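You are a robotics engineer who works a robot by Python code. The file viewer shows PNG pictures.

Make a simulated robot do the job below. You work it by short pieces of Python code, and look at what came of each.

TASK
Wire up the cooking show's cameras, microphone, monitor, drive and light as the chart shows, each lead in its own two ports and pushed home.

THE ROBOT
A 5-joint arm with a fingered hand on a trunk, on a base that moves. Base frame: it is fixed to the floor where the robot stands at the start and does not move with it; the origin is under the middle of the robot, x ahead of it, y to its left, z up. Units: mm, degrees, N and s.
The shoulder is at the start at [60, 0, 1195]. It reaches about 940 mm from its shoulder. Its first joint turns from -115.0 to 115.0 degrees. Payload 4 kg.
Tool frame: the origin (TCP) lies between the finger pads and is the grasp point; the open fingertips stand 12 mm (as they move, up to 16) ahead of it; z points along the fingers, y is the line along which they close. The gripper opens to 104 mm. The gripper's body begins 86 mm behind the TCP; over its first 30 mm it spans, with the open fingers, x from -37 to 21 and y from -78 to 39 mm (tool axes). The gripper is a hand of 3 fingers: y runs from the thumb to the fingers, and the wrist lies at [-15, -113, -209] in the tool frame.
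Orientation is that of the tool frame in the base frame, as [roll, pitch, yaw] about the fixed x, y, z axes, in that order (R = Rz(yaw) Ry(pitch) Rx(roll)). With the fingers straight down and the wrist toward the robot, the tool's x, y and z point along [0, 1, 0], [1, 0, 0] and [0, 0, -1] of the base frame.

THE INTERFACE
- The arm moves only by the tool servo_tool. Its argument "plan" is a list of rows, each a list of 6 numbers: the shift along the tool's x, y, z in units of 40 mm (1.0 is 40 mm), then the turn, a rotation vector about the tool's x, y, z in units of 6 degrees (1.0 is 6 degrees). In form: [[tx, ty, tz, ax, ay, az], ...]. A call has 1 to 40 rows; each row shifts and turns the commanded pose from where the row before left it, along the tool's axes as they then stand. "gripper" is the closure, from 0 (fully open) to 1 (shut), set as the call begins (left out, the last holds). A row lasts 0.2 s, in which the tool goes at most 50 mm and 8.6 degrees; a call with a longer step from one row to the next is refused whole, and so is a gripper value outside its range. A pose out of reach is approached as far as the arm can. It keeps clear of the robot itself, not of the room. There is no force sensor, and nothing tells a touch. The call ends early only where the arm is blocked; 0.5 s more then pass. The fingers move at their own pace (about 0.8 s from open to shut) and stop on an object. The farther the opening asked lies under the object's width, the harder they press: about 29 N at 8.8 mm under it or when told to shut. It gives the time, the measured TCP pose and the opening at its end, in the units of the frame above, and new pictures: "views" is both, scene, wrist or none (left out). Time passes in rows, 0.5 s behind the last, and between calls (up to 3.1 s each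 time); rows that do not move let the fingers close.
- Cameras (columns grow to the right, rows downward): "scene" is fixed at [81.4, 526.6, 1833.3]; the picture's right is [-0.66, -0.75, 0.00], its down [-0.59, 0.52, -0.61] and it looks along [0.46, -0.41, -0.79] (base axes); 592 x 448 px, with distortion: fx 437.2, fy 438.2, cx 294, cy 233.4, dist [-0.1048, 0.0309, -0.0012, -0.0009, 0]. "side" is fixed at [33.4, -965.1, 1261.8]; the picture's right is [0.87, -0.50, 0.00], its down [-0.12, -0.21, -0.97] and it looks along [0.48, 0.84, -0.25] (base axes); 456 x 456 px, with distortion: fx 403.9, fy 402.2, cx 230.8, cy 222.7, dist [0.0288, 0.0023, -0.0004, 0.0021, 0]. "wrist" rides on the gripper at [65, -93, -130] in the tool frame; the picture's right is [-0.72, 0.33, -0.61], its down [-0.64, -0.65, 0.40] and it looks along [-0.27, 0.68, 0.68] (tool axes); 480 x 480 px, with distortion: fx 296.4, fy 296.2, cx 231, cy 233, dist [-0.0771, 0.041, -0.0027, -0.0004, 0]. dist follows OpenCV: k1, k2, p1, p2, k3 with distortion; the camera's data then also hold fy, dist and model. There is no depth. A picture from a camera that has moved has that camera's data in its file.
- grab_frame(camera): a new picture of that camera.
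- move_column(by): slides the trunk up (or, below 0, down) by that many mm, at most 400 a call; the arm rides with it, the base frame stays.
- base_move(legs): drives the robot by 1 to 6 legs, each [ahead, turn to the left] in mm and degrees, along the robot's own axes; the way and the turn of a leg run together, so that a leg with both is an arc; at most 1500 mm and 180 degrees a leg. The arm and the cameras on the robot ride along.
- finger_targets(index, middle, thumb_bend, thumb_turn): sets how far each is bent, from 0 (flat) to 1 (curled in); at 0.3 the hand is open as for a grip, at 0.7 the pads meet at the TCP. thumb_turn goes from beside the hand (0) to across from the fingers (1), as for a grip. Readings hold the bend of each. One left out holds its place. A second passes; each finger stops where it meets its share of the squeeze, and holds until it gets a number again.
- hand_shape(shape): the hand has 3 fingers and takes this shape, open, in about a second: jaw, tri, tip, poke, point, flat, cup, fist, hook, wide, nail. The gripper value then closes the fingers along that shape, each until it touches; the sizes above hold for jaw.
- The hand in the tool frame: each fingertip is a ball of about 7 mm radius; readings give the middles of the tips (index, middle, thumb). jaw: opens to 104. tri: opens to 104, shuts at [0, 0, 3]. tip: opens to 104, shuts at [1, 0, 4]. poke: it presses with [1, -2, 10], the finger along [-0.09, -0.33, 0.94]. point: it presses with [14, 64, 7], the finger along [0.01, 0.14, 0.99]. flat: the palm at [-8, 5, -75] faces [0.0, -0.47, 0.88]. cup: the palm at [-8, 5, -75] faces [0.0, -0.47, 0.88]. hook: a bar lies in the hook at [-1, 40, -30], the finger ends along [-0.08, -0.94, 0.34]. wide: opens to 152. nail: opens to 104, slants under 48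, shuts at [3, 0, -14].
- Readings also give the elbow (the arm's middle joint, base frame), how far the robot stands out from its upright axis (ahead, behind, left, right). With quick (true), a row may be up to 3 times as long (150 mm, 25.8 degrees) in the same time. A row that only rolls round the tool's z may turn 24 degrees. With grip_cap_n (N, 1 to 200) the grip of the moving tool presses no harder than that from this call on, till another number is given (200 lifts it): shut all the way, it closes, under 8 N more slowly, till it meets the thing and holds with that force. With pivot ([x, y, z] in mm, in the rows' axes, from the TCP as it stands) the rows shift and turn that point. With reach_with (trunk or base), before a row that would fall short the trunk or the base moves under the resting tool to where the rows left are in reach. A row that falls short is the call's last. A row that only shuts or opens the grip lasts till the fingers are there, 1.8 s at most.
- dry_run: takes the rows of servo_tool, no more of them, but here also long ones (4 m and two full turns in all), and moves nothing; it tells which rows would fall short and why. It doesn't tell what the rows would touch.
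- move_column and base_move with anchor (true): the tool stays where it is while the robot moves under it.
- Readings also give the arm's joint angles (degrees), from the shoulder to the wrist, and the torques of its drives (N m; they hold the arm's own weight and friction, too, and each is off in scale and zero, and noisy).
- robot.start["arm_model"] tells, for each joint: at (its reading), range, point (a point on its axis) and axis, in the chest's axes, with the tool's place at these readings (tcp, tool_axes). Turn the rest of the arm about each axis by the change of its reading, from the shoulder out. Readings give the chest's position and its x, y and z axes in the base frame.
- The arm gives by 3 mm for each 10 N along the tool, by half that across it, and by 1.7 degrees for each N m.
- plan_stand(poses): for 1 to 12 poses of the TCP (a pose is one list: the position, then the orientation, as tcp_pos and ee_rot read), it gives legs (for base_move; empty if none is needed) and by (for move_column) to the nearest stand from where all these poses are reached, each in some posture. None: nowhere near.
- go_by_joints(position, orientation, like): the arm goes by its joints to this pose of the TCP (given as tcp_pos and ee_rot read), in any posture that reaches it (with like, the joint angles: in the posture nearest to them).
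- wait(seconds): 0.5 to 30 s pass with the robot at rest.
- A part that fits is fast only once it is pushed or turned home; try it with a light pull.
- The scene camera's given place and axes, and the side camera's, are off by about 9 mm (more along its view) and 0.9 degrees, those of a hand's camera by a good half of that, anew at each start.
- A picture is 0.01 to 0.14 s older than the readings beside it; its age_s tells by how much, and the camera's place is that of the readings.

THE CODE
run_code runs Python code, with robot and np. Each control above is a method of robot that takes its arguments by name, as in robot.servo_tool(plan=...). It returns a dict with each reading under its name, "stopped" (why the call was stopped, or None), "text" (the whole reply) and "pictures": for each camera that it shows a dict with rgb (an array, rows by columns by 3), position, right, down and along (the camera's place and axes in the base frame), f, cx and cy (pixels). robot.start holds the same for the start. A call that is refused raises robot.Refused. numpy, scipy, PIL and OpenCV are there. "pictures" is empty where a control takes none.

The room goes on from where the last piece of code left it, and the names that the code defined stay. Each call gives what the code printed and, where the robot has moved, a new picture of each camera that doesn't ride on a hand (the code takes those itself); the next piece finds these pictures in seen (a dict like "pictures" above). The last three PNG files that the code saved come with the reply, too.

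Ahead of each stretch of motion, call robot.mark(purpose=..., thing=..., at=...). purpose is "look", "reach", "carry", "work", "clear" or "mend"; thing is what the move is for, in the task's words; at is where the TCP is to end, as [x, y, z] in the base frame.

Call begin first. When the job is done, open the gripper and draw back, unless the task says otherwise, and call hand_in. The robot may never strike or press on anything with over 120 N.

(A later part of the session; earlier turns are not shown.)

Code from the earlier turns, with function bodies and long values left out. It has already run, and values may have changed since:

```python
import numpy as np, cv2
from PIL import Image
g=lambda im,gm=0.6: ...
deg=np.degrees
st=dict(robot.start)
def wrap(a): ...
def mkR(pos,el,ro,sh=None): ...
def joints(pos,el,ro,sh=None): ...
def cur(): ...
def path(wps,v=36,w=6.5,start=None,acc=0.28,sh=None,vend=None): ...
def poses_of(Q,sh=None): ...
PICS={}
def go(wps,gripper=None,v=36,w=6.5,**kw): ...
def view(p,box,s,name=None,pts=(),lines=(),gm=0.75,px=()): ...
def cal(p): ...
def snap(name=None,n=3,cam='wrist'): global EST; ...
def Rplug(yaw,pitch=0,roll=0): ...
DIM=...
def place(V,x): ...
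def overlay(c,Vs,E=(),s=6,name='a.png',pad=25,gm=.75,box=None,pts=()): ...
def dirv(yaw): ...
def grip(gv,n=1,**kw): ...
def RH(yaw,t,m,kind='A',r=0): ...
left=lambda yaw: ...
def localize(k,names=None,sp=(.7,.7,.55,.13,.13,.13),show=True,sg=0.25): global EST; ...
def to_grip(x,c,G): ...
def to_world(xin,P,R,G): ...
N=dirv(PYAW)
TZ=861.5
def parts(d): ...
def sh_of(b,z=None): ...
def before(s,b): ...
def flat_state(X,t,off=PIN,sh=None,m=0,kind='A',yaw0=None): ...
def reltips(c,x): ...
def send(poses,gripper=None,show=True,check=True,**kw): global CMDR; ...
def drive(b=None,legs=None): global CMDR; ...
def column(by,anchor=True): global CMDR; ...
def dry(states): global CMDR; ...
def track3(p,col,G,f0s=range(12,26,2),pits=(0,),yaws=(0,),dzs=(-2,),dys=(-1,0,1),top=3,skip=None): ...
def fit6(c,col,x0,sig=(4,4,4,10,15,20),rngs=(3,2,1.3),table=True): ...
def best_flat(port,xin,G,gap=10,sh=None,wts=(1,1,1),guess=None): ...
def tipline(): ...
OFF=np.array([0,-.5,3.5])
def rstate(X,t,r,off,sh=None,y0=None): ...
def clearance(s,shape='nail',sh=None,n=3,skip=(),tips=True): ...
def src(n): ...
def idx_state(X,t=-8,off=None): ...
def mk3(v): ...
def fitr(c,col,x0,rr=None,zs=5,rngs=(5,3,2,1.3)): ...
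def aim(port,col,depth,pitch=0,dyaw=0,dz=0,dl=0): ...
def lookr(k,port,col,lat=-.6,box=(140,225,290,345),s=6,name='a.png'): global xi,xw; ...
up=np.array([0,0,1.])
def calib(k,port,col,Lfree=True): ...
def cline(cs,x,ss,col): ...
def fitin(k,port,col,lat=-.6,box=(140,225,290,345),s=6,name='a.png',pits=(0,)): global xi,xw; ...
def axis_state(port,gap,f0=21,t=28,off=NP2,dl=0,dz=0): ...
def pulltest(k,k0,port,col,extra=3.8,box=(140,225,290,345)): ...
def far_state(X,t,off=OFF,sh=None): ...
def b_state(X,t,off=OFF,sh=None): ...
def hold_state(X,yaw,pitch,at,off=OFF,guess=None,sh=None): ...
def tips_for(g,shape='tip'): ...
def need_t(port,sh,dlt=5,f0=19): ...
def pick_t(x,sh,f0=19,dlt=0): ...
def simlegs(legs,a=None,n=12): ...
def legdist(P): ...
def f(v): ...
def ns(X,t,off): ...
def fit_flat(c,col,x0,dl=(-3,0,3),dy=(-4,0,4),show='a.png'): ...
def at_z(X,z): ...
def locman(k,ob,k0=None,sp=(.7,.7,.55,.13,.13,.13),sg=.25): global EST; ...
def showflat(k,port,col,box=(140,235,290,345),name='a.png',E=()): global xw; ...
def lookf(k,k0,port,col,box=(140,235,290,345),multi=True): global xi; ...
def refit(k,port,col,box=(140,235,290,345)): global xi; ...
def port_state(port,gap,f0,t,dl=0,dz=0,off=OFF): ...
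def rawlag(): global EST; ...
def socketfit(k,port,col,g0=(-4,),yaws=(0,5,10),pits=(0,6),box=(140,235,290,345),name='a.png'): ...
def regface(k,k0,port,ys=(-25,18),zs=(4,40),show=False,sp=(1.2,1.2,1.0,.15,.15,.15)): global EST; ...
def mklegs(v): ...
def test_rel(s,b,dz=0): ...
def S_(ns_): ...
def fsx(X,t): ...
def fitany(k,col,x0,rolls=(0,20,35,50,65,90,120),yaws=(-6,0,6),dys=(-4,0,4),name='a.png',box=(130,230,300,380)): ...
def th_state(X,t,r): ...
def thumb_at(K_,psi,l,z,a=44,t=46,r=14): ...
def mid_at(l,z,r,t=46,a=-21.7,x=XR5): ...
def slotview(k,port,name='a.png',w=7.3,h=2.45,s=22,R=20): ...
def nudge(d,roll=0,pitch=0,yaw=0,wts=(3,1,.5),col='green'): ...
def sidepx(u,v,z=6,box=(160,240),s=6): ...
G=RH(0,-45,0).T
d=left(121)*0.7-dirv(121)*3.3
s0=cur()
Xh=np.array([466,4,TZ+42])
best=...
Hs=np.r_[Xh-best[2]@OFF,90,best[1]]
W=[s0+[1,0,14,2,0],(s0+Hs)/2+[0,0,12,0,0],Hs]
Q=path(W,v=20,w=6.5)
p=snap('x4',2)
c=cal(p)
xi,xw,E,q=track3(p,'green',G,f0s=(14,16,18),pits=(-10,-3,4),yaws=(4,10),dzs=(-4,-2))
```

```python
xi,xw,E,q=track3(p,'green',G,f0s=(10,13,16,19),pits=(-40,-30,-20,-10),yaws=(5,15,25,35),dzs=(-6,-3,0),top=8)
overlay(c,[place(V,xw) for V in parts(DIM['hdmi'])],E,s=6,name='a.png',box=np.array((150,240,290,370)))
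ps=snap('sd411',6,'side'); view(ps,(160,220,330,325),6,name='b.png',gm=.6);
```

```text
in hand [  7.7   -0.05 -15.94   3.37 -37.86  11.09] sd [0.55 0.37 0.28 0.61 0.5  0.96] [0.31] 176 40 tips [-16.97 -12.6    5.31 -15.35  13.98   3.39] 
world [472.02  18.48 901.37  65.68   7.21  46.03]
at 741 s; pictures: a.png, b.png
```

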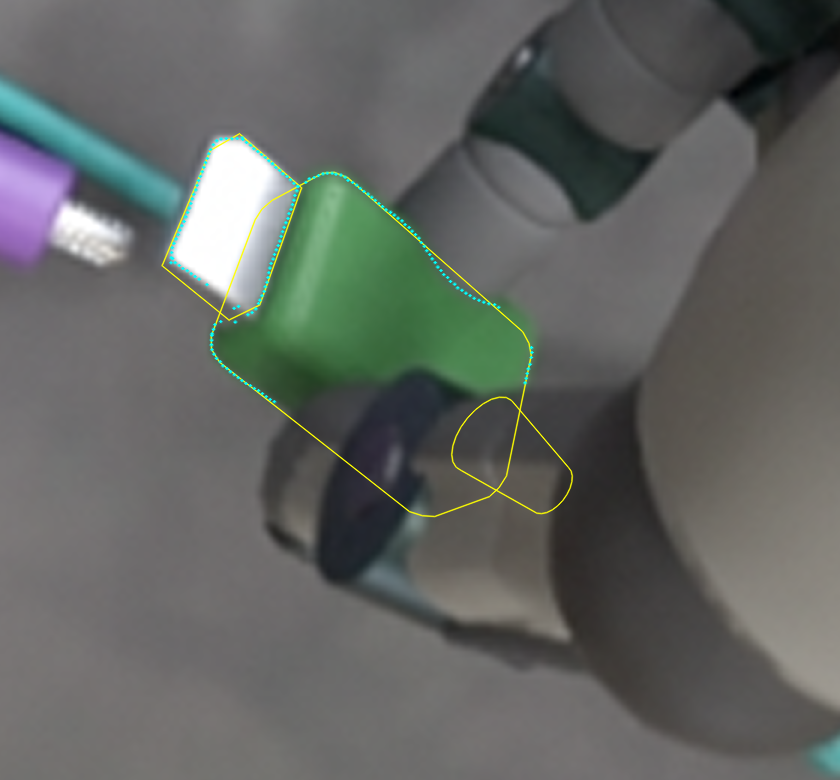

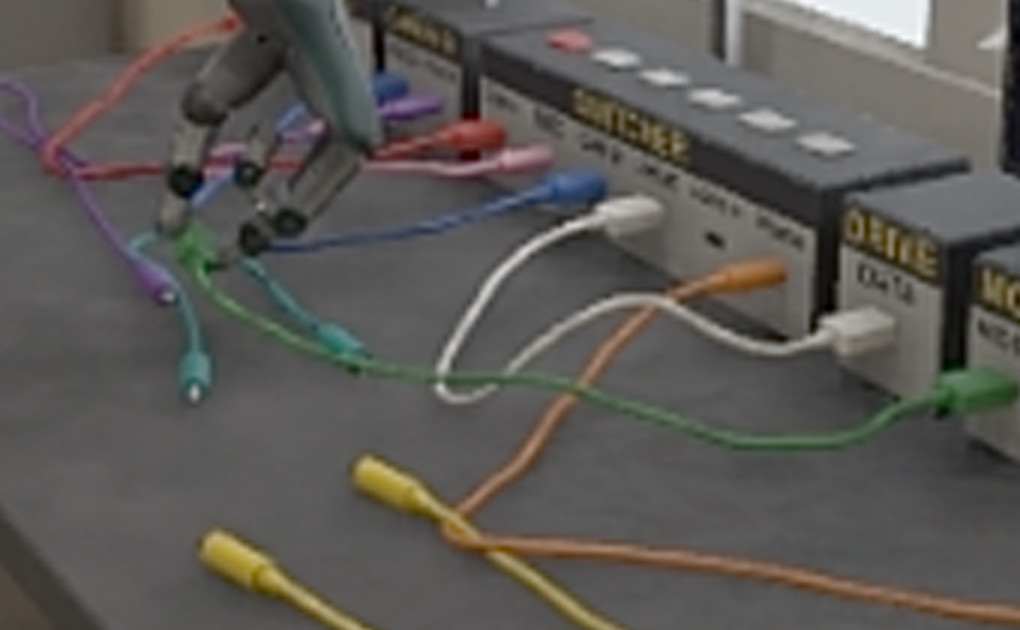

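```python
legs=[[-322,-22]]
P_=simlegs(legs); print(P_[-1],sh_of(P_[-1]),legdist(P_))
robot.mark(purpose='carry',thing='green lead',at=[float(v) for v in cur()[:3]])
column(-240,anchor=True)
print(st['joint angles'],st['fingertips'],cur())
```

```text
[  34.96  573.92 -100.53] [  24.    514.93 1353.49 -100.53] 345.6254092930999
column 744.0 [  49.73  196.6  1343.1   -78.53] tcp [470.0, 2.4, 907.2]
[-52.3, 65.0, 0.0, 91.7, 0.0, 23.4, -4.1] [[0.1, 14.1, 4.6], [-8.5, -3.8, -55.2], [0.0, -13.3, 3.2]] [470.     2.4  907.2   90.01  -4.16]
at 744 s; pictures: scene, side
```

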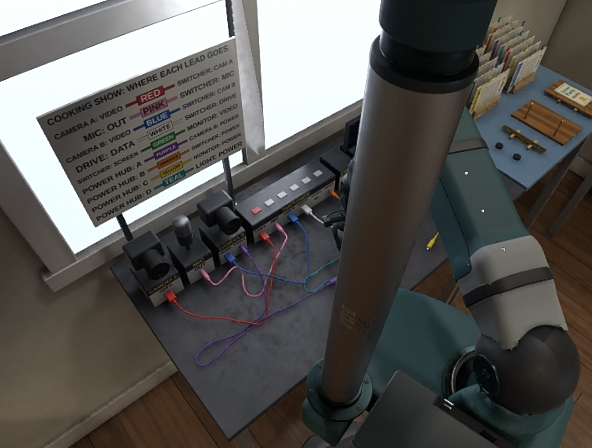

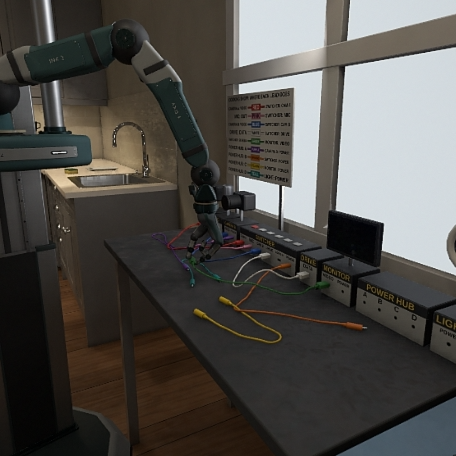

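```python
print(st['text'])
```

```text
time: 744.0
tcp_pos: [470.0, 2.4, 907.2]
ee_rot: [-143.0, 0.0, 67.8]
gripper_width: 11.4
shape: tip
bend: [0.64, 0.98, 0.66, 1.0]
fingertips: [[0.1, 14.1, 4.6], [-8.5, -3.8, -55.2], [0.0, -13.3, 3.2]]
joint angles: [-52.3, 65.0, 0.0, 91.7, 0.0, 23.4, -4.1]
joint torques: [-0.27, -21.0, 0.19, -3.91, -0.02, 0.03, 0.07]
elbow: [339.3, 53.5, 1453.9]
out of reach, approached as far as the arm can: row 1
trunk travel left (down, up): [-856.0, 134.0]
robot x, y, heading: [34.4, 255.8, -78.5]
stands out: [422.0, 286.0, 453.0, 326.0]
chest position: [37.8, 255.4, 1343.1]
chest axes: [[0.1989, -0.98, 0.0], [0.98, 0.1989, -0.0002], [0.0002, 0.0, 1.0]]
at 744 s; pictures: none, as the robot has not moved
```

```python
CMDR=None
def rs(X,t,r=0): return rstate(np.array(X,float),t,r,OFF)[0]
W=[rs([505,-4,TZ+35],12,12),rs([540,-15,TZ+23],30,1),rs([566,-26,TZ+15.5],47,0),rs([590,-35,TZ+8.6],61,0)]
Q=path(W,v=14,w=5.5); print(len(Q),np.array([joints(q[:3],q[3],q[4]) for q in Q])[:,5].round(0)); print(dry(Q)); print([clearance(q,'tip',n=1,tips=False) for q in W]); print(np.array(W))
robot.mark(purpose='carry',thing='green lead',at=[float(v) for v in W[-1][:3]])
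send(poses_of(Q))
p=snap('x5',3); localize('x5'); c=cal(p)
XR9=fitany('x5','green',[606,-31,0,16,0,0],rolls=(0,10,20),yaws=(-6,0,8),dys=(-3,0,3),box=(130,230,300,380))
print(tipline()); Image.fromarray(g(p['rgb'])).resize((960,960),Image.LANCZOS).save('b.png')
```

```text
22 [536. 530. 522. 511. 501. 492. 483. 476. 470. 465. 462. 462. 464. 468. 473. 479. 487. 497. 509. 520. 527. 530.]
every row is in reach
[[(45, 'midPIP', 'table')], [(32, 'midPIP', 'table')], [(18, 'midPIP', 'table')], [(4, 'midPIP', 'table')]]
[[505.25  -5.38 899.74  62.79  26.39]
 [538.73 -16.32 887.52  44.6   44.59]
 [563.73 -27.28 879.39  33.01  60.7 ]
 [587.14 -36.2  871.8   22.79  71.55]]
t=749.5 n=22 tcp=[585.8 -35.8 870.1] err=[-1.34  0.4  -1.7 ] rot=[-0.24  0.15  0.28] w=11.9 tips=[1.4, 10.8, 3.9],[1.4, -12.5, 1.6] q=[-51.5, 88.5, 0.0, 93.5, 0.0, -69.2, 71.4] tq=[-0.27, -19.18, 0.28, -1.14, -0.03, -0.71, 0.04]
loc x5 [ 0.63  0.15  0.51  0.09 -0.04  0.02] ['SW_SCREEN', 'MON_P', 'HUB_A', 'HUB_B', 'HUB_C', 'HUB_D'] max px 0.1
41.8 [603.84 -29.27 867.35  16.96   0.59   2.47] [-15.13 -11.56   3.18 -15.89  11.81   4.24]
41.7 [603.84 -29.26 867.34  16.9    0.46   2.17] [-15.12 -11.58   3.19 -15.9   11.79   4.25]
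41.7 [603.82 -29.25 867.35  16.88   0.47   2.08] [-15.1  -11.61   3.17 -15.89  11.77   4.23]
(np.float64(20.26053284574399), np.float64(2.6015297329935274), np.float64(23.413244115243838))
at 750 s; pictures: scene, side, a.png, b.png
```

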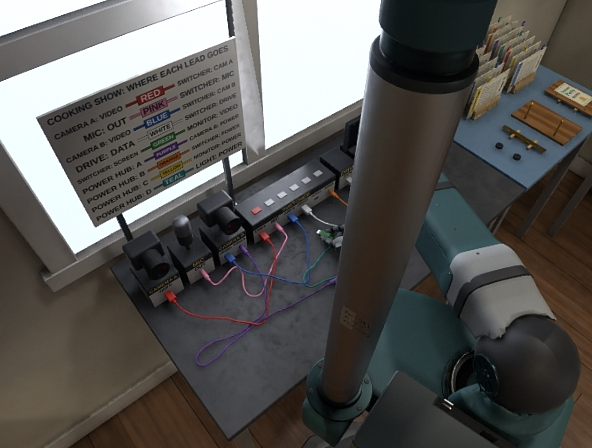

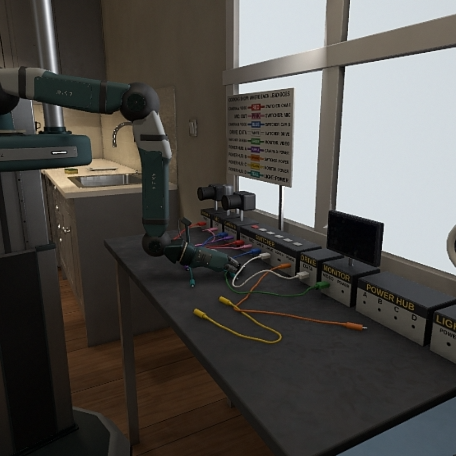

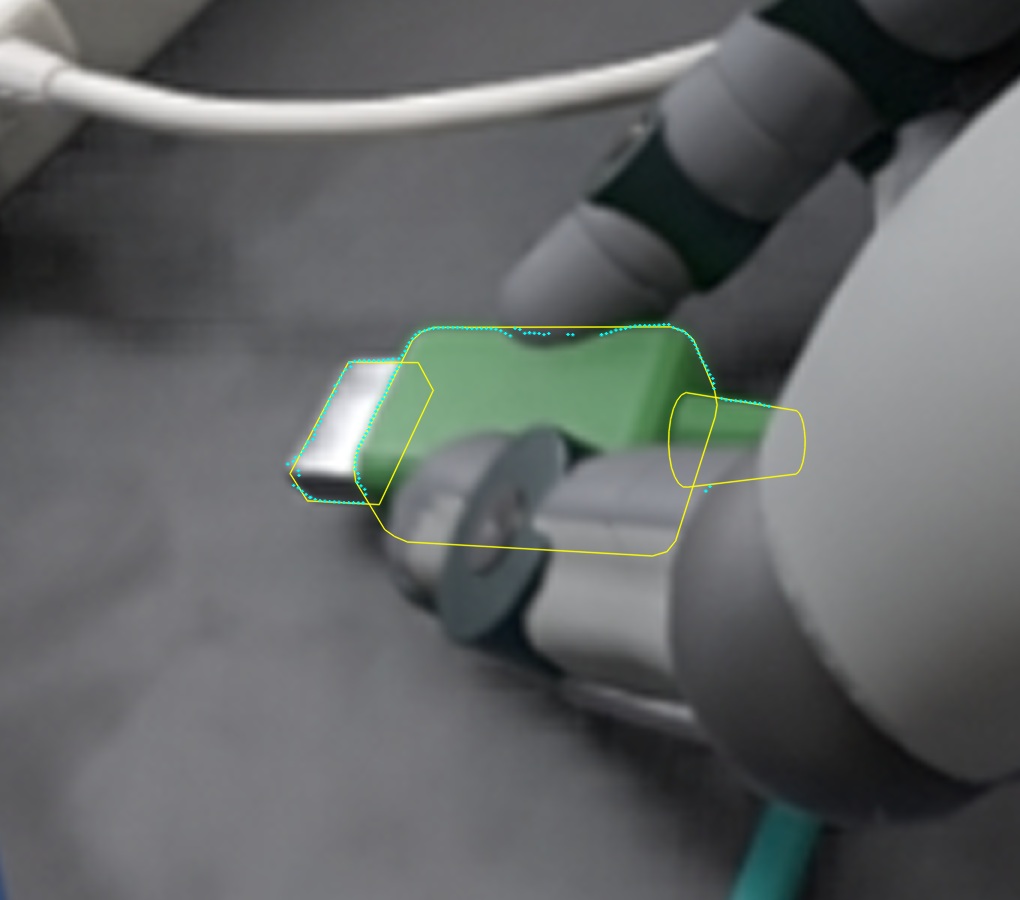

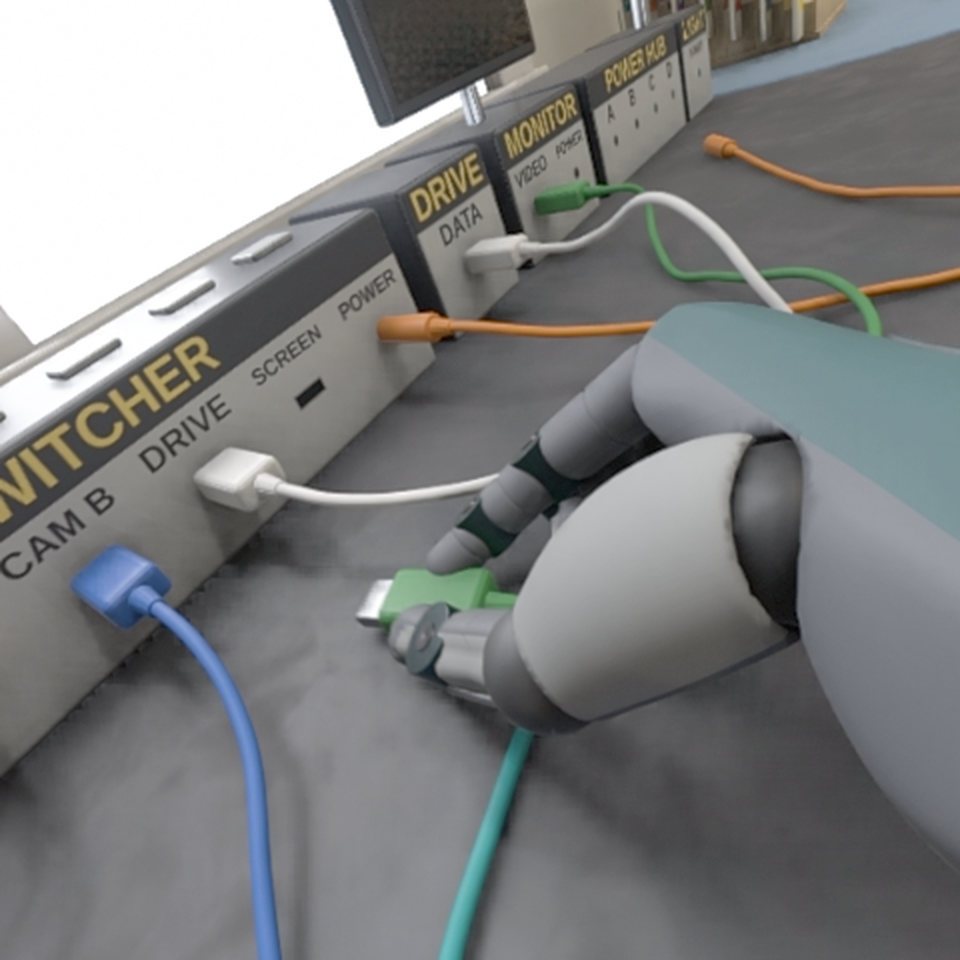

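```python
G=RH(0,61,0).T; xi=to_grip(XR9,c,G); print(xi)
for legs in ([[-180,-10]],[[-210,-15]],[[-230,-18]],[[-250,-20]],[[-270,-22]],[[-250,-28]]):
    P_=simlegs(legs); b=P_[-1]; o=[]
    for z in (1290,1250):
        sh_=sh_of(b,z); s,e=best_flat('SW_SCREEN',xi,G,gap=0,sh=sh_,wts=(2,1,1)); o.append(joints(s[:3],s[3],s[4],sh_)[5].round())
    print(legs,b.round(),round(legdist(P_)),e,o,before(np.array([505,-5,900,0,0]),b)[:2].round(),clearance(s,'tip',sh=sh_,n=2,tips=False))
```

```text
[18.59  1.56 -3.78  3.07  0.73  2.61]
[[-180, -10]] [ 17. 434. -89.] 350 [ 0.53 -1.69  7.16] [np.float64(660.0), np.float64(642.0)] [594. -92.] [(3, 'midPIP', 'SW_POWER'), (5, 'thIP', 'SW_DRIVE')]
[[-210, -15]] [ 23. 464. -94.] 345 [ 0.41 -1.37  5.62] [np.float64(675.0), np.float64(658.0)] [625. -73.] [(4, 'midPIP', 'SW_POWER'), (4, 'thIP', 'SW_DRIVE')]
[[-230, -18]] [ 28. 484. -97.] 341 [ 0.33 -1.14  4.59] [np.float64(685.0), np.float64(668.0)] [643. -62.] [(3, 'thIP', 'SW_DRIVE'), (5, 'midPIP', 'SW_POWER')]
[[-250, -20]] [ 31. 504. -99.] 340 [ 0.26 -0.91  3.6 ] [np.float64(695.0), np.float64(678.0)] [657. -61.] [(3, 'thIP', 'SW_DRIVE'), (6, 'midPIP', 'SW_POWER')]
[[-270, -22]] [  35.  524. -101.] 339 [ 0.18 -0.68  2.61] [np.float64(705.0), np.float64(688.0)] [671. -59.] [(2, 'thIP', 'SW_DRIVE'), (7, 'midPIP', 'SW_POWER')]
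[[-250, -28]] [  49.  503. -107.] 322 [ 0.23 -0.82  3.2 ] [np.float64(689.0), np.float64(672.0)] [679.  21.] [(2, 'thIP', 'SW_DRIVE'), (7, 'midPIP', 'SW_POWER')]
at 750 s; pictures: none, as the robot has not moved
```

```python
legs=[[-255,-15.5]]; P_=simlegs(legs); b=P_[-1]; print(b,legdist(P_))
sh_=sh_of(b,1258); s,e=best_flat('SW_SCREEN',xi,G,gap=0,sh=sh_,wts=(2,1,1)); print(e,joints(s[:3],s[3],s[4],sh_).round())
sE=flat_state(np.array([515,-15,TZ+125]),61,off=OFF,sh=sh_of(b))[0]; sS=before(sE,b); print(sS,clearance(sS,'tip'))
s0=cur(); W=[s0+[0,-2,16,0,0],s0+(sS-s0)*np.array([.3,.45,.7,.5,.5]),sS]
Q=path(W,v=24); print(len(Q),dry(Q))
robot.mark(purpose='carry',thing='green lead',at=[float(v) for v in sS[:3]])
send(poses_of(Q),1.0,grip_cap_n=8)
p=snap('x6',2); localize('x6'); c=cal(p)
xi,xw,E,q=track3(p,'green',G,f0s=(14,16),pits=(-10,0,10,20),yaws=(0,5),dzs=(-3.5,))
Image.fromarray(g(p['rgb'])).resize((960,960),Image.LANCZOS).save('b.png')
```

```text
[ 21.19 509.19 -94.03] 348.7004433469492
[ 0.26 -0.92  3.62] [-52.  98.  32. -19.  70. 688.]
[ 650.7  -118.67  988.2    22.79   71.55] [(48, 'idxtip', 'boxes'), (52, 'thtip', 'boxes'), (59, 'idxDIP', 'boxes')]
11 every row is in reach
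t=752.6 n=11 tcp=[ 651.7 -118.8  987.6] err=[ 1.   -0.13 -0.6 ] rot=[-0.02  0.1   0.08] w=9.9 tips=[1.4, 9.8, 5.0],[0.1, -12.3, 3.0] q=[-47.7, 72.3, 0.0, 93.2, 0.0, -52.6, 71.5] tq=[-0.01, -21.83, 0.2, -3.75, 0.01, -1.15, 0.05]
loc x6 [-0.35 -0.32 -0.19  0.    0.03  0.02] ['SW_SCREEN', 'HUB_D'] max px 0.06
in hand [18.11  2.49 -0.56  6.28 13.2   1.58] sd [0.26 0.26 0.31 0.51 0.65 1.21] [0.2] 161 40 tips [-14.09 -10.71   2.94 -14.08  11.51   2.16] 
world [ 668.74 -113.68  987.56   16.19   13.06    1.58]
at 753 s; pictures: scene, side, b.png
```

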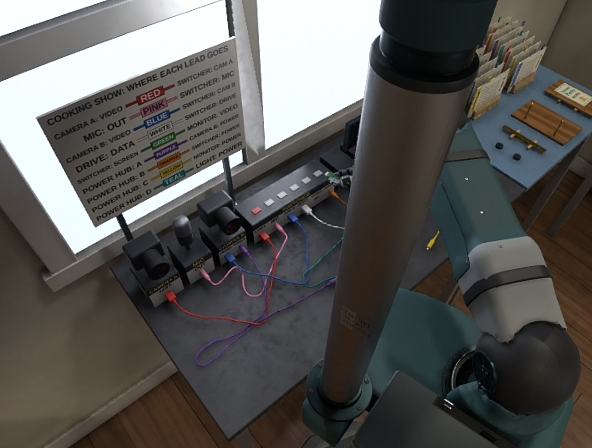

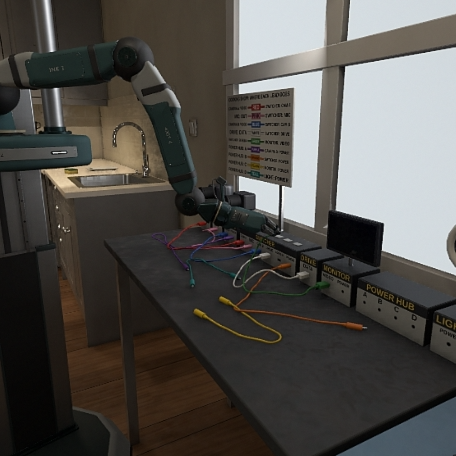

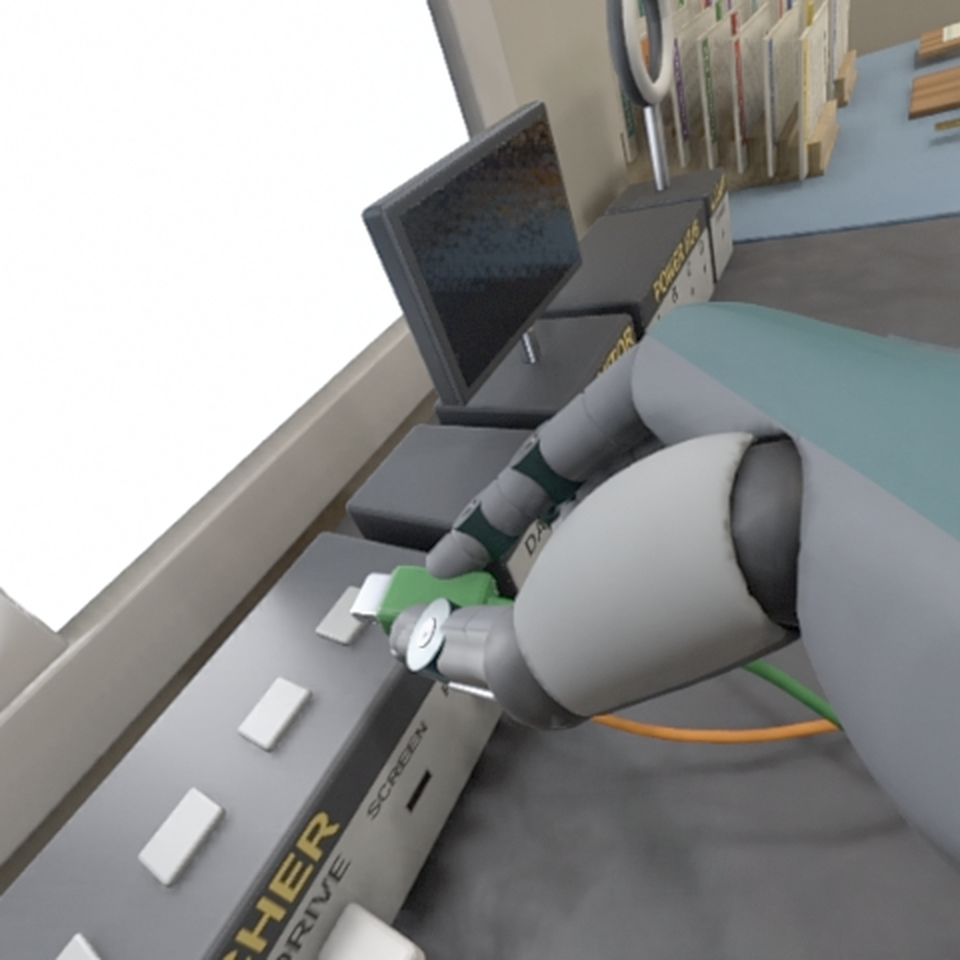

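```python
ps=snap('sd412',8,'side'); view(ps,(200,205,335,320),8,name='b.png',gm=.6);
```

```text
at 753 s; pictures: b.png
```

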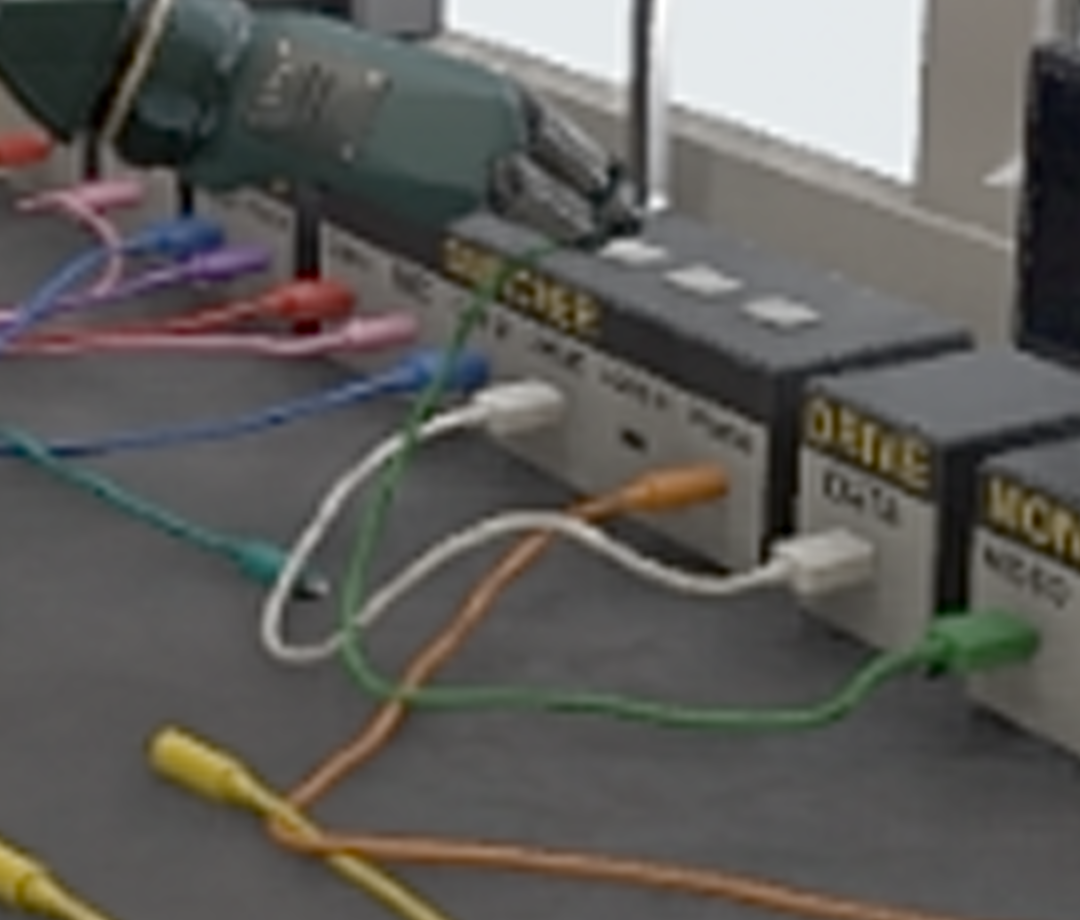

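```python
robot.mark(purpose='carry',thing='green lead',at=[float(sE[0]),float(sE[1]),float(sE[2]-80)])
drive(legs=legs)
print(st['fingertips'],st['text'][-300:])
ps=snap('sd413',4,'side'); view(ps,(170,205,335,320),6,name='b.png',gm=.6);
```

```text
base 754.6 [ 20.6  504.3  -94.38] shoulder [  16.02  444.47 1343.56  -94.38] tcp [509.0, -20.7, 986.6]
[[1.0, 10.8, 3.6], [-8.3, -2.7, -57.7], [0.1, -12.3, 3.0]] 96, 0.08]
elbow: [244.8, 202.8, 1410.7]
trunk travel left (down, up): [-856.0, 134.0]
robot x, y, heading: [20.0, 506.3, -94.3]
stands out: [530.0, 286.0, 544.0, 326.0]
chest position: [20.6, 504.3, 1343.6]
chest axes: [[-0.0764, -0.9971, -0.0007], [0.9971, -0.0764, -0.0004], [0.0004, -0.0007, 1.0]]
at 755 s; pictures: scene, side, b.png
```

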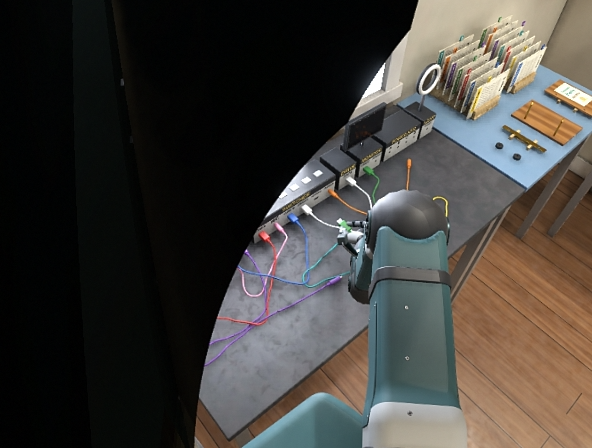

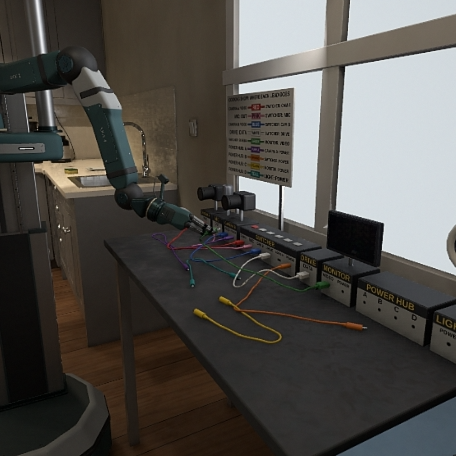

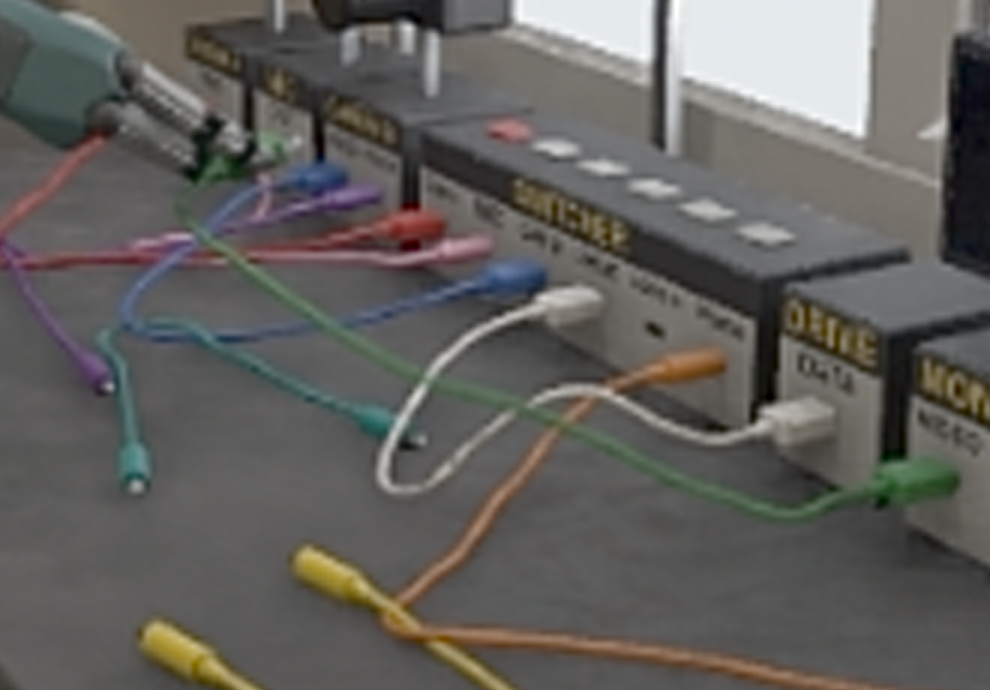

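```python
column(-84,anchor=False)
p=snap('x7',3); localize('x7'); c=cal(p)
xi,xw,E,q=track3(p,'green',G,f0s=(12,14,16),pits=(0,10,20,30),yaws=(0,6,12,20),dzs=(-3,),top=5)
overlay(c,[place(V,xw) for V in parts(DIM['hdmi'])],E,s=6,name='a.png',box=np.array((150,240,290,370)))
Image.fromarray(g(p['rgb'])).resize((960,960),Image.LANCZOS).save('b.png')
for dp in (0,):
    s,e=best_flat('SW_SCREEN',xi,G,gap=8,wts=(2,1,1)); print(e,joints(s[:3],s[3],s[4]).round(),clearance(s,'tip',tips=False))
```

```text
column 756.6 [  15.92  447.07 1260.6   -94.38] tcp [510.5, -21.0, 905.4]
loc x7 [-0.47 -0.44 -0.32  0.    0.06 -0.05] ['SW_SCREEN', 'MON_P', 'HUB_A', 'HUB_B', 'HUB_C'] max px 0.12
in hand [17.83  3.66  1.01  9.48 16.69  2.98] sd [0.24 0.24 0.3  0.46 0.56 1.02] [0.19] 180 39 tips [-16.24 -11.75   3.52 -15.09  11.04   0.21] 
world [527.76 -19.36 906.21   3.53  16.57   2.98]
[ 1.43 -5.53 14.25] [-52.  95.  32.  -9.  60. 688.] [(3, 'midPIP', 'SW_POWER'), (7, 'thIP', 'SW_DRIVE'), (14, 'idxPIP', 'SW_POWER')]
at 757 s; pictures: scene, side, a.png, b.png
```

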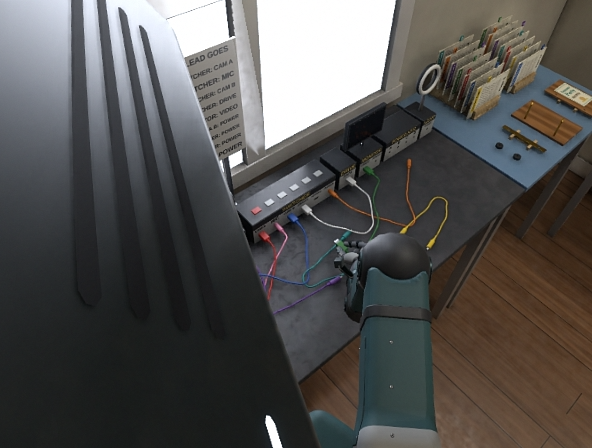

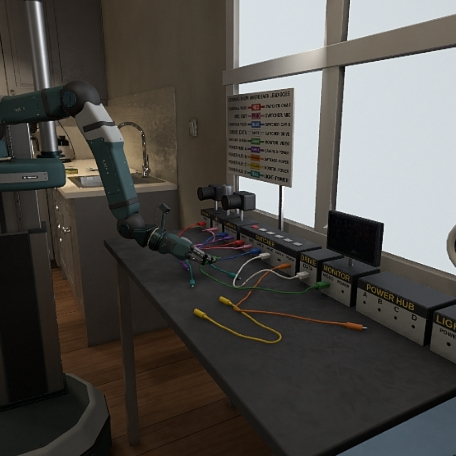

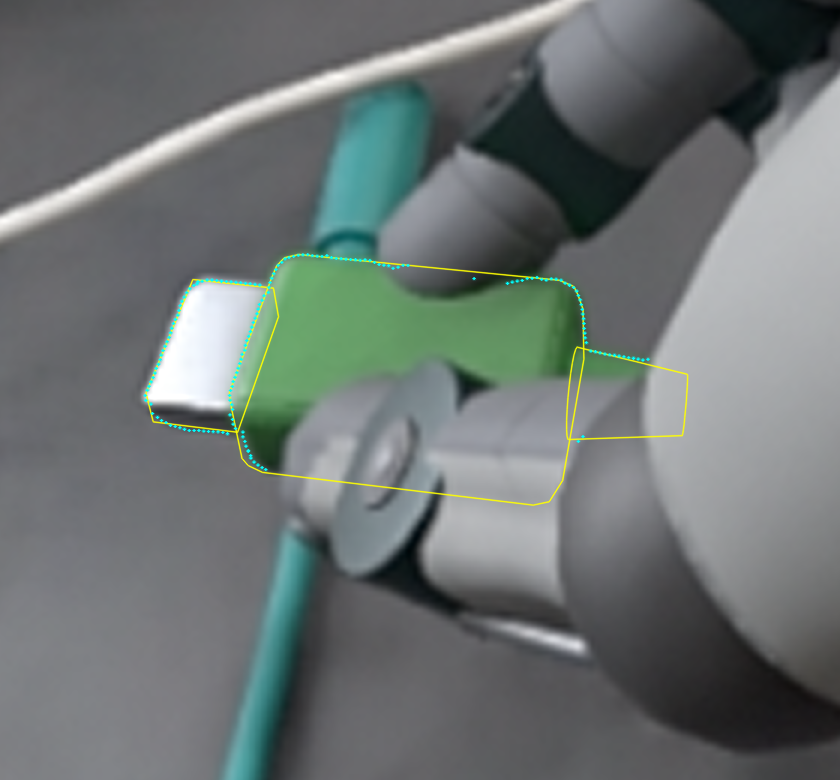

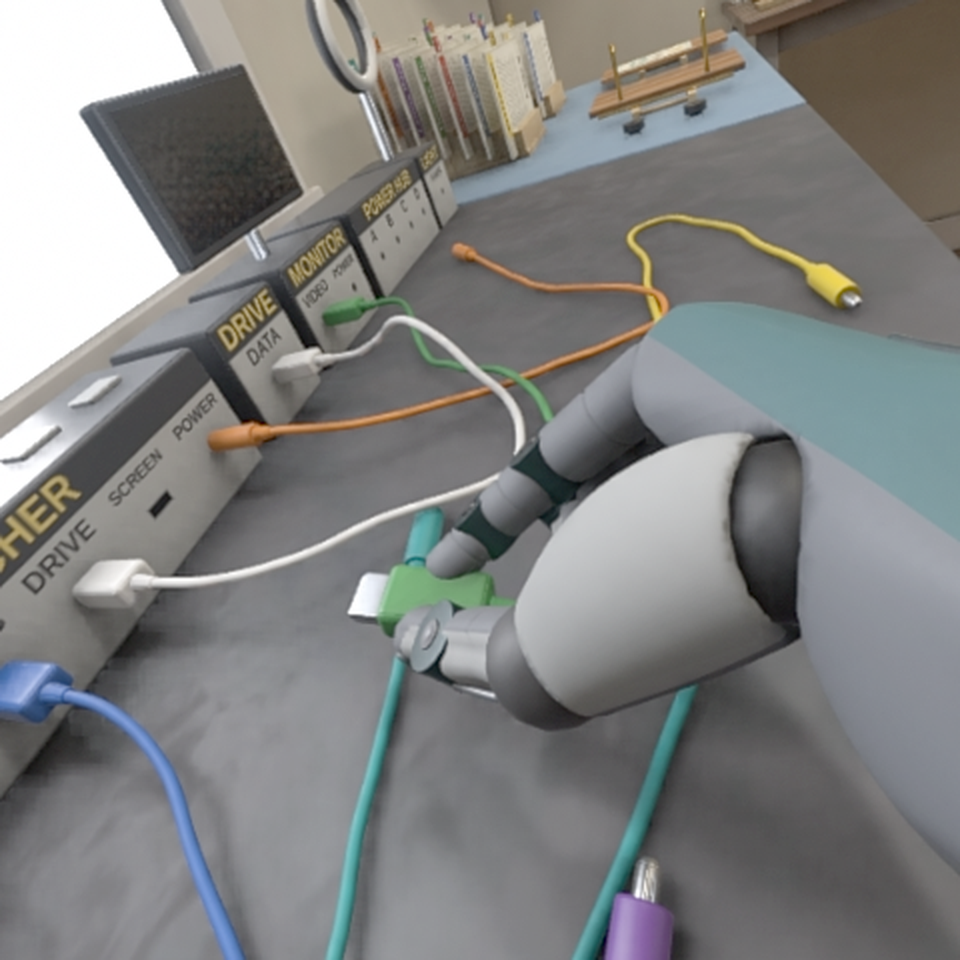

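```python
W=[rs([550,-14,TZ+17],62),rs([574,-24,TZ+9.3],63),rs([590,-41,TZ+8.2],63)]
print([clearance(q,'tip',n=1,tips=False) for q in W])
robot.mark(purpose='carry',thing='green lead',at=[float(v) for v in W[-1][:3]])
go(W,v=13,w=5,grip_cap_n=5)
p=snap('x8',3); localize('x8'); c=cal(p)
XR9=fitany('x8','green',[606,-40,0,3,0,0],rolls=(0,8),yaws=(-5,0,6),dys=(-3,0,3),box=(130,230,300,380))
G=RH(0,63,0).T; xi=to_grip(XR9,c,G); print(xi,tipline())
s,e=best_flat('SW_SCREEN',xi,G,gap=8,wts=(2,1,1)); print(e,joints(s[:3],s[3],s[4]).round(),clearance(s,'tip',tips=False))
```

```text
[[(12, 'midPIP', 'table')], [(4, 'midPIP', 'table')], [(3, 'midPIP', 'table')]]
t=759.3 n=11 tcp=[586.1 -40.7 871. ] err=[-0.76  0.62 -0.29] rot=[-0.23  0.01  0.09] w=9.6 tips=[1.0, 10.8, 3.6],[0.4, -11.8, 3.0] q=[-50.9, 84.5, 0.0, 69.9, 0.0, -43.3, 72.8] tq=[-0.02, -22.98, 0.19, -5.45, -0.04, -1.03, 0.03]
loc x8 [-0.1  -0.94  0.35  0.03 -0.04  0.01] ['SW_SCREEN', 'MON_P', 'HUB_A', 'HUB_B'] max px 0.13
31.6 [604.48 -39.58 867.92   3.64   1.94   2.34] [-15.88 -11.74   2.47 -14.    10.8    2.13]
31.6 [604.34 -39.45 868.09   3.67   2.05   2.61] [-15.76 -11.87   2.29 -13.86  10.66   1.96]
31.6 [604.34 -39.47 868.08   3.63   2.02   2.58] [-15.75 -11.87   2.31 -13.87  10.67   1.97]
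[18.04  2.75 -3.16  6.81  1.98  2.51] (np.float64(0.32120817731642104), np.float64(-0.8405701548785346), np.float64(22.61592359378675))
[ 0.45 -1.63  6.64] [-52.  97.  35. -22.  71. 684.] [(3, 'thIP', 'SW_DRIVE'), (9, 'midPIP', 'SW_POWER'), (12, 'idxPIP', 'SW_POWER')]
at 760 s; pictures: scene, side, a.png
```

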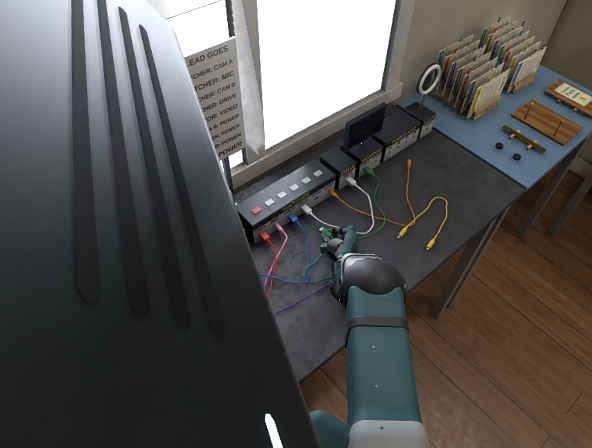

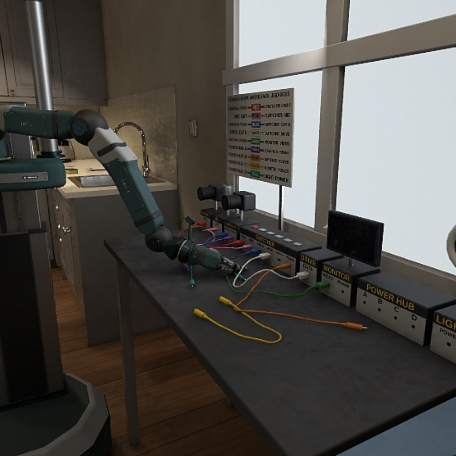

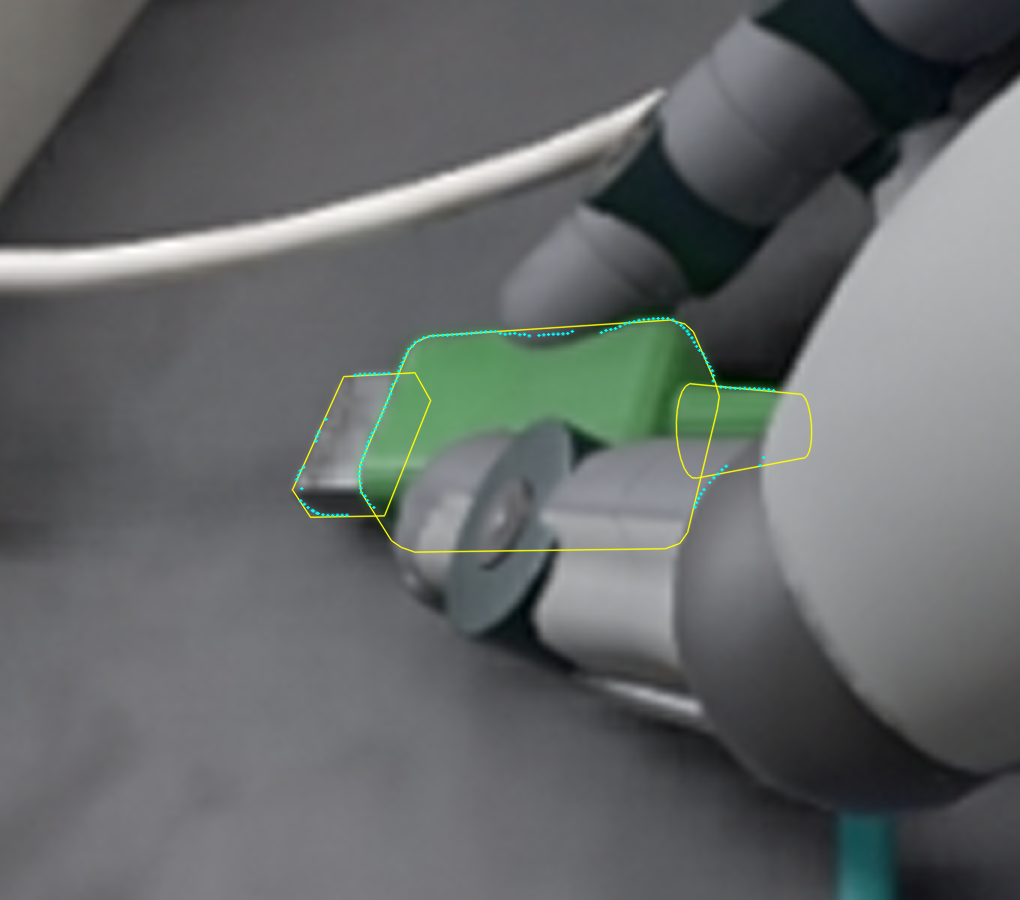

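```python
s,e=best_flat('SW_SCREEN',xi,G,gap=14,wts=(3,1,.8)); print(e)
s0=cur(); W=[s0+[2,-2,24,0,0],np.r_[608,-80,TZ+41,(s0[3:]+s[3:])/2],np.r_[s[:3]-N*20+up*3,s[3:]],s]
robot.mark(purpose='carry',thing='green lead',at=[float(v) for v in s[:3]])
go(W,v=15,w=4,grip_cap_n=7)
im=lookf('x9','x8','SW_SCREEN','green',box=(130,235,290,355))
Image.fromarray(g(PICS['x9']['rgb'])).resize((960,960),Image.LANCZOS).save('b.png')
```

```text
[ 0.12 -1.06  6.6 ]
t=762.7 n=12 tcp=[657.9 -93.3 894.2] err=[ 0.75  1.48 -2.09] rot=[ 0.12  0.09 -0.09] w=5.1 tips=[1.4, 11.0, 4.4],[-0.5, -13.2, 2.7] q=[-51.6, 95.2, 0.0, 38.6, 0.0, -23.6, 70.5] tq=[-0.65, -26.28, 0.31, -7.62, -0.01, -1.23, 0.11]
xi [18.02  6.05 -2.33 14.05  7.06  1.69] tips [-16.87 -13.15   4.08 -13.44  10.85   2.02] lag [-1.2  -0.73 -0.4 ] ['SW_SCREEN', 'MON_P', 'HUB_A']
ypr [14.    5.8  -0.52] front [-12.89   2.67  -0.86] tip [-5.17  4.59 -0.05]
at 766 s; pictures: scene, side, a.png, b.png
```

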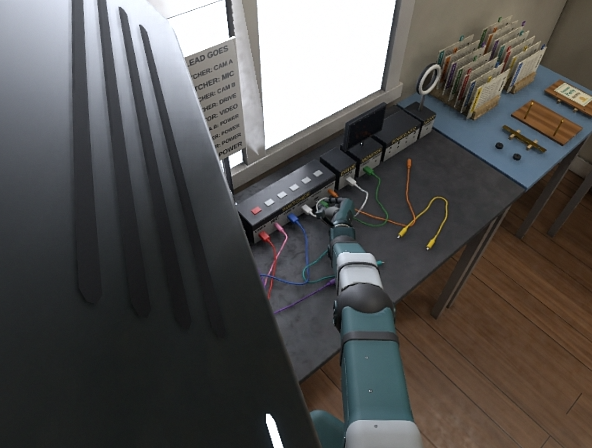

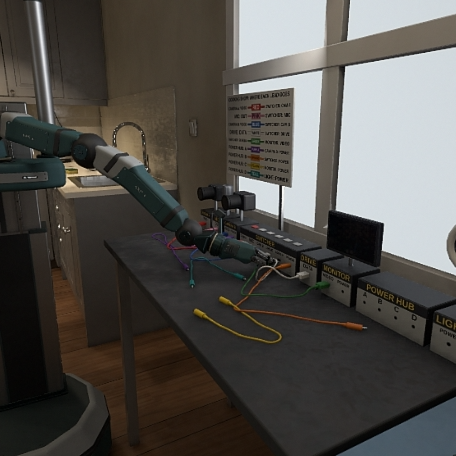

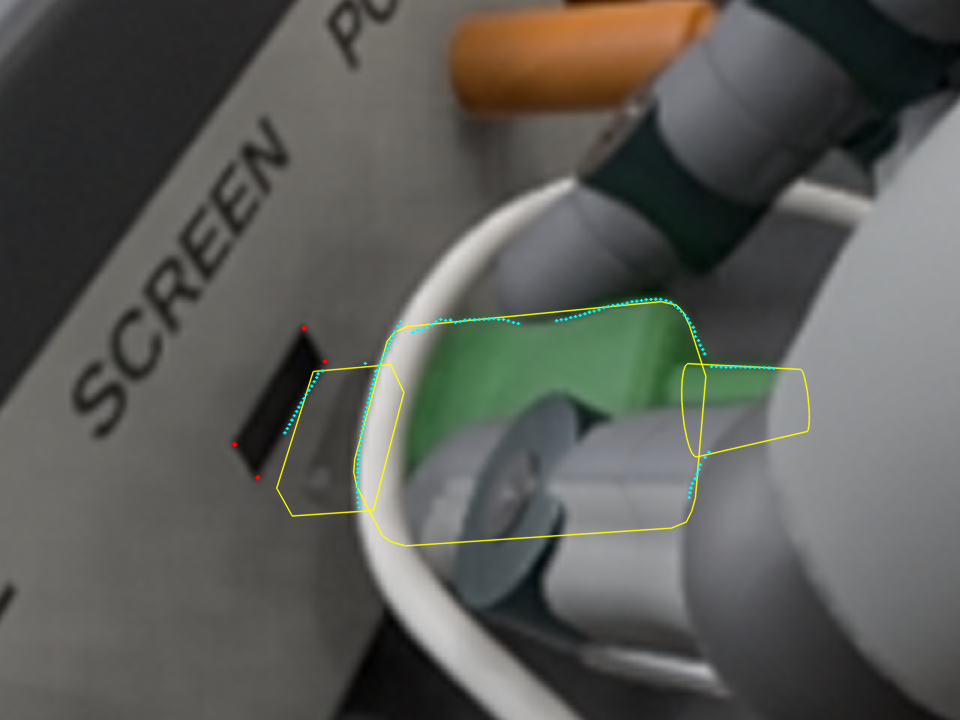

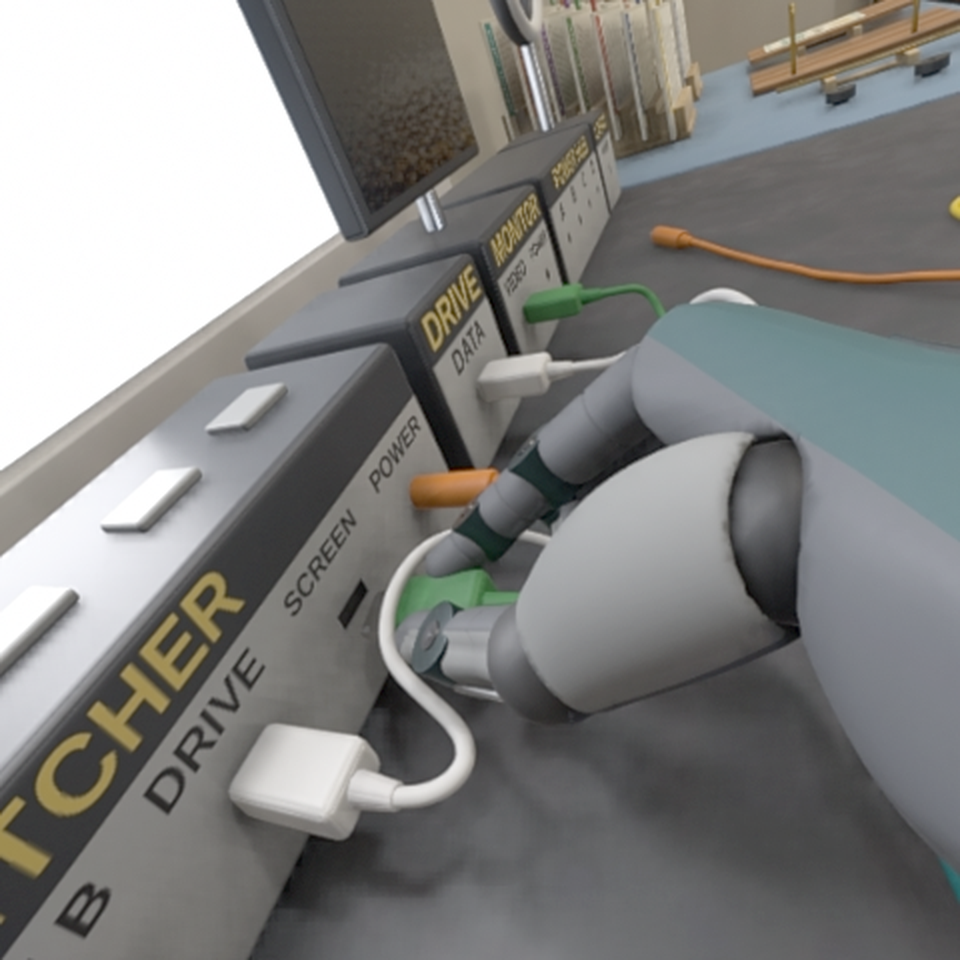

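```python
s0=cur()
W=[rs([635,-88,TZ+29],63),rs([600,-70,TZ+23],63),rs([570,-48,TZ+22],63),rs([566,-50,TZ+48],63)]
robot.mark(purpose='mend',thing='green lead',at=[float(v) for v in W[-1][:3]])
go(W,v=16,w=4)
p=snap('x10',3); localize('x10'); c=cal(p)
xi,xw,E,q=track3(p,'green',G,f0s=(12,14,16),pits=(0,7,14),yaws=(4,9,14),dzs=(-3,),top=5)
Image.fromarray(g(p['rgb'])).resize((960,960),Image.LANCZOS).save('b.png')
ps=snap('sd414',6,'side'); view(ps,(200,215,335,320),8,name='a.png',gm=.6);
```

```text
t=769.3 n=12 tcp=[561.8 -50.4 911.7] err=[-1.05 -0.17  0.61] rot=[ 0.08 -0.11 -0.01] w=5.0 tips=[0.7, 11.9, 5.1],[-0.5, -13.2, 4.0] q=[-49.1, 76.8, 0.0, 79.4, 0.0, -45.0, 73.1] tq=[-0.66, -22.94, 0.32, -5.4, -0.05, -1.06, 0.07]
loc x10 [ 0.16 -0.03  0.16  0.05 -0.02 -0.03] ['SW_SCREEN', 'MON_P', 'HUB_A', 'HUB_B', 'HUB_C', 'HUB_D'] max px 0.05
in hand [19.93  3.18 -6.22  6.25  0.31 -1.65] sd [0.25 0.22 0.27 0.42 0.46 0.76] [0.12] 178 49 tips [-16.6  -13.48   4.23 -15.38  11.64   4.38] 
world [582.78 -48.95 905.07   1.21   0.45  -1.58]
at 774 s; pictures: scene, side, b.png, a.png
```

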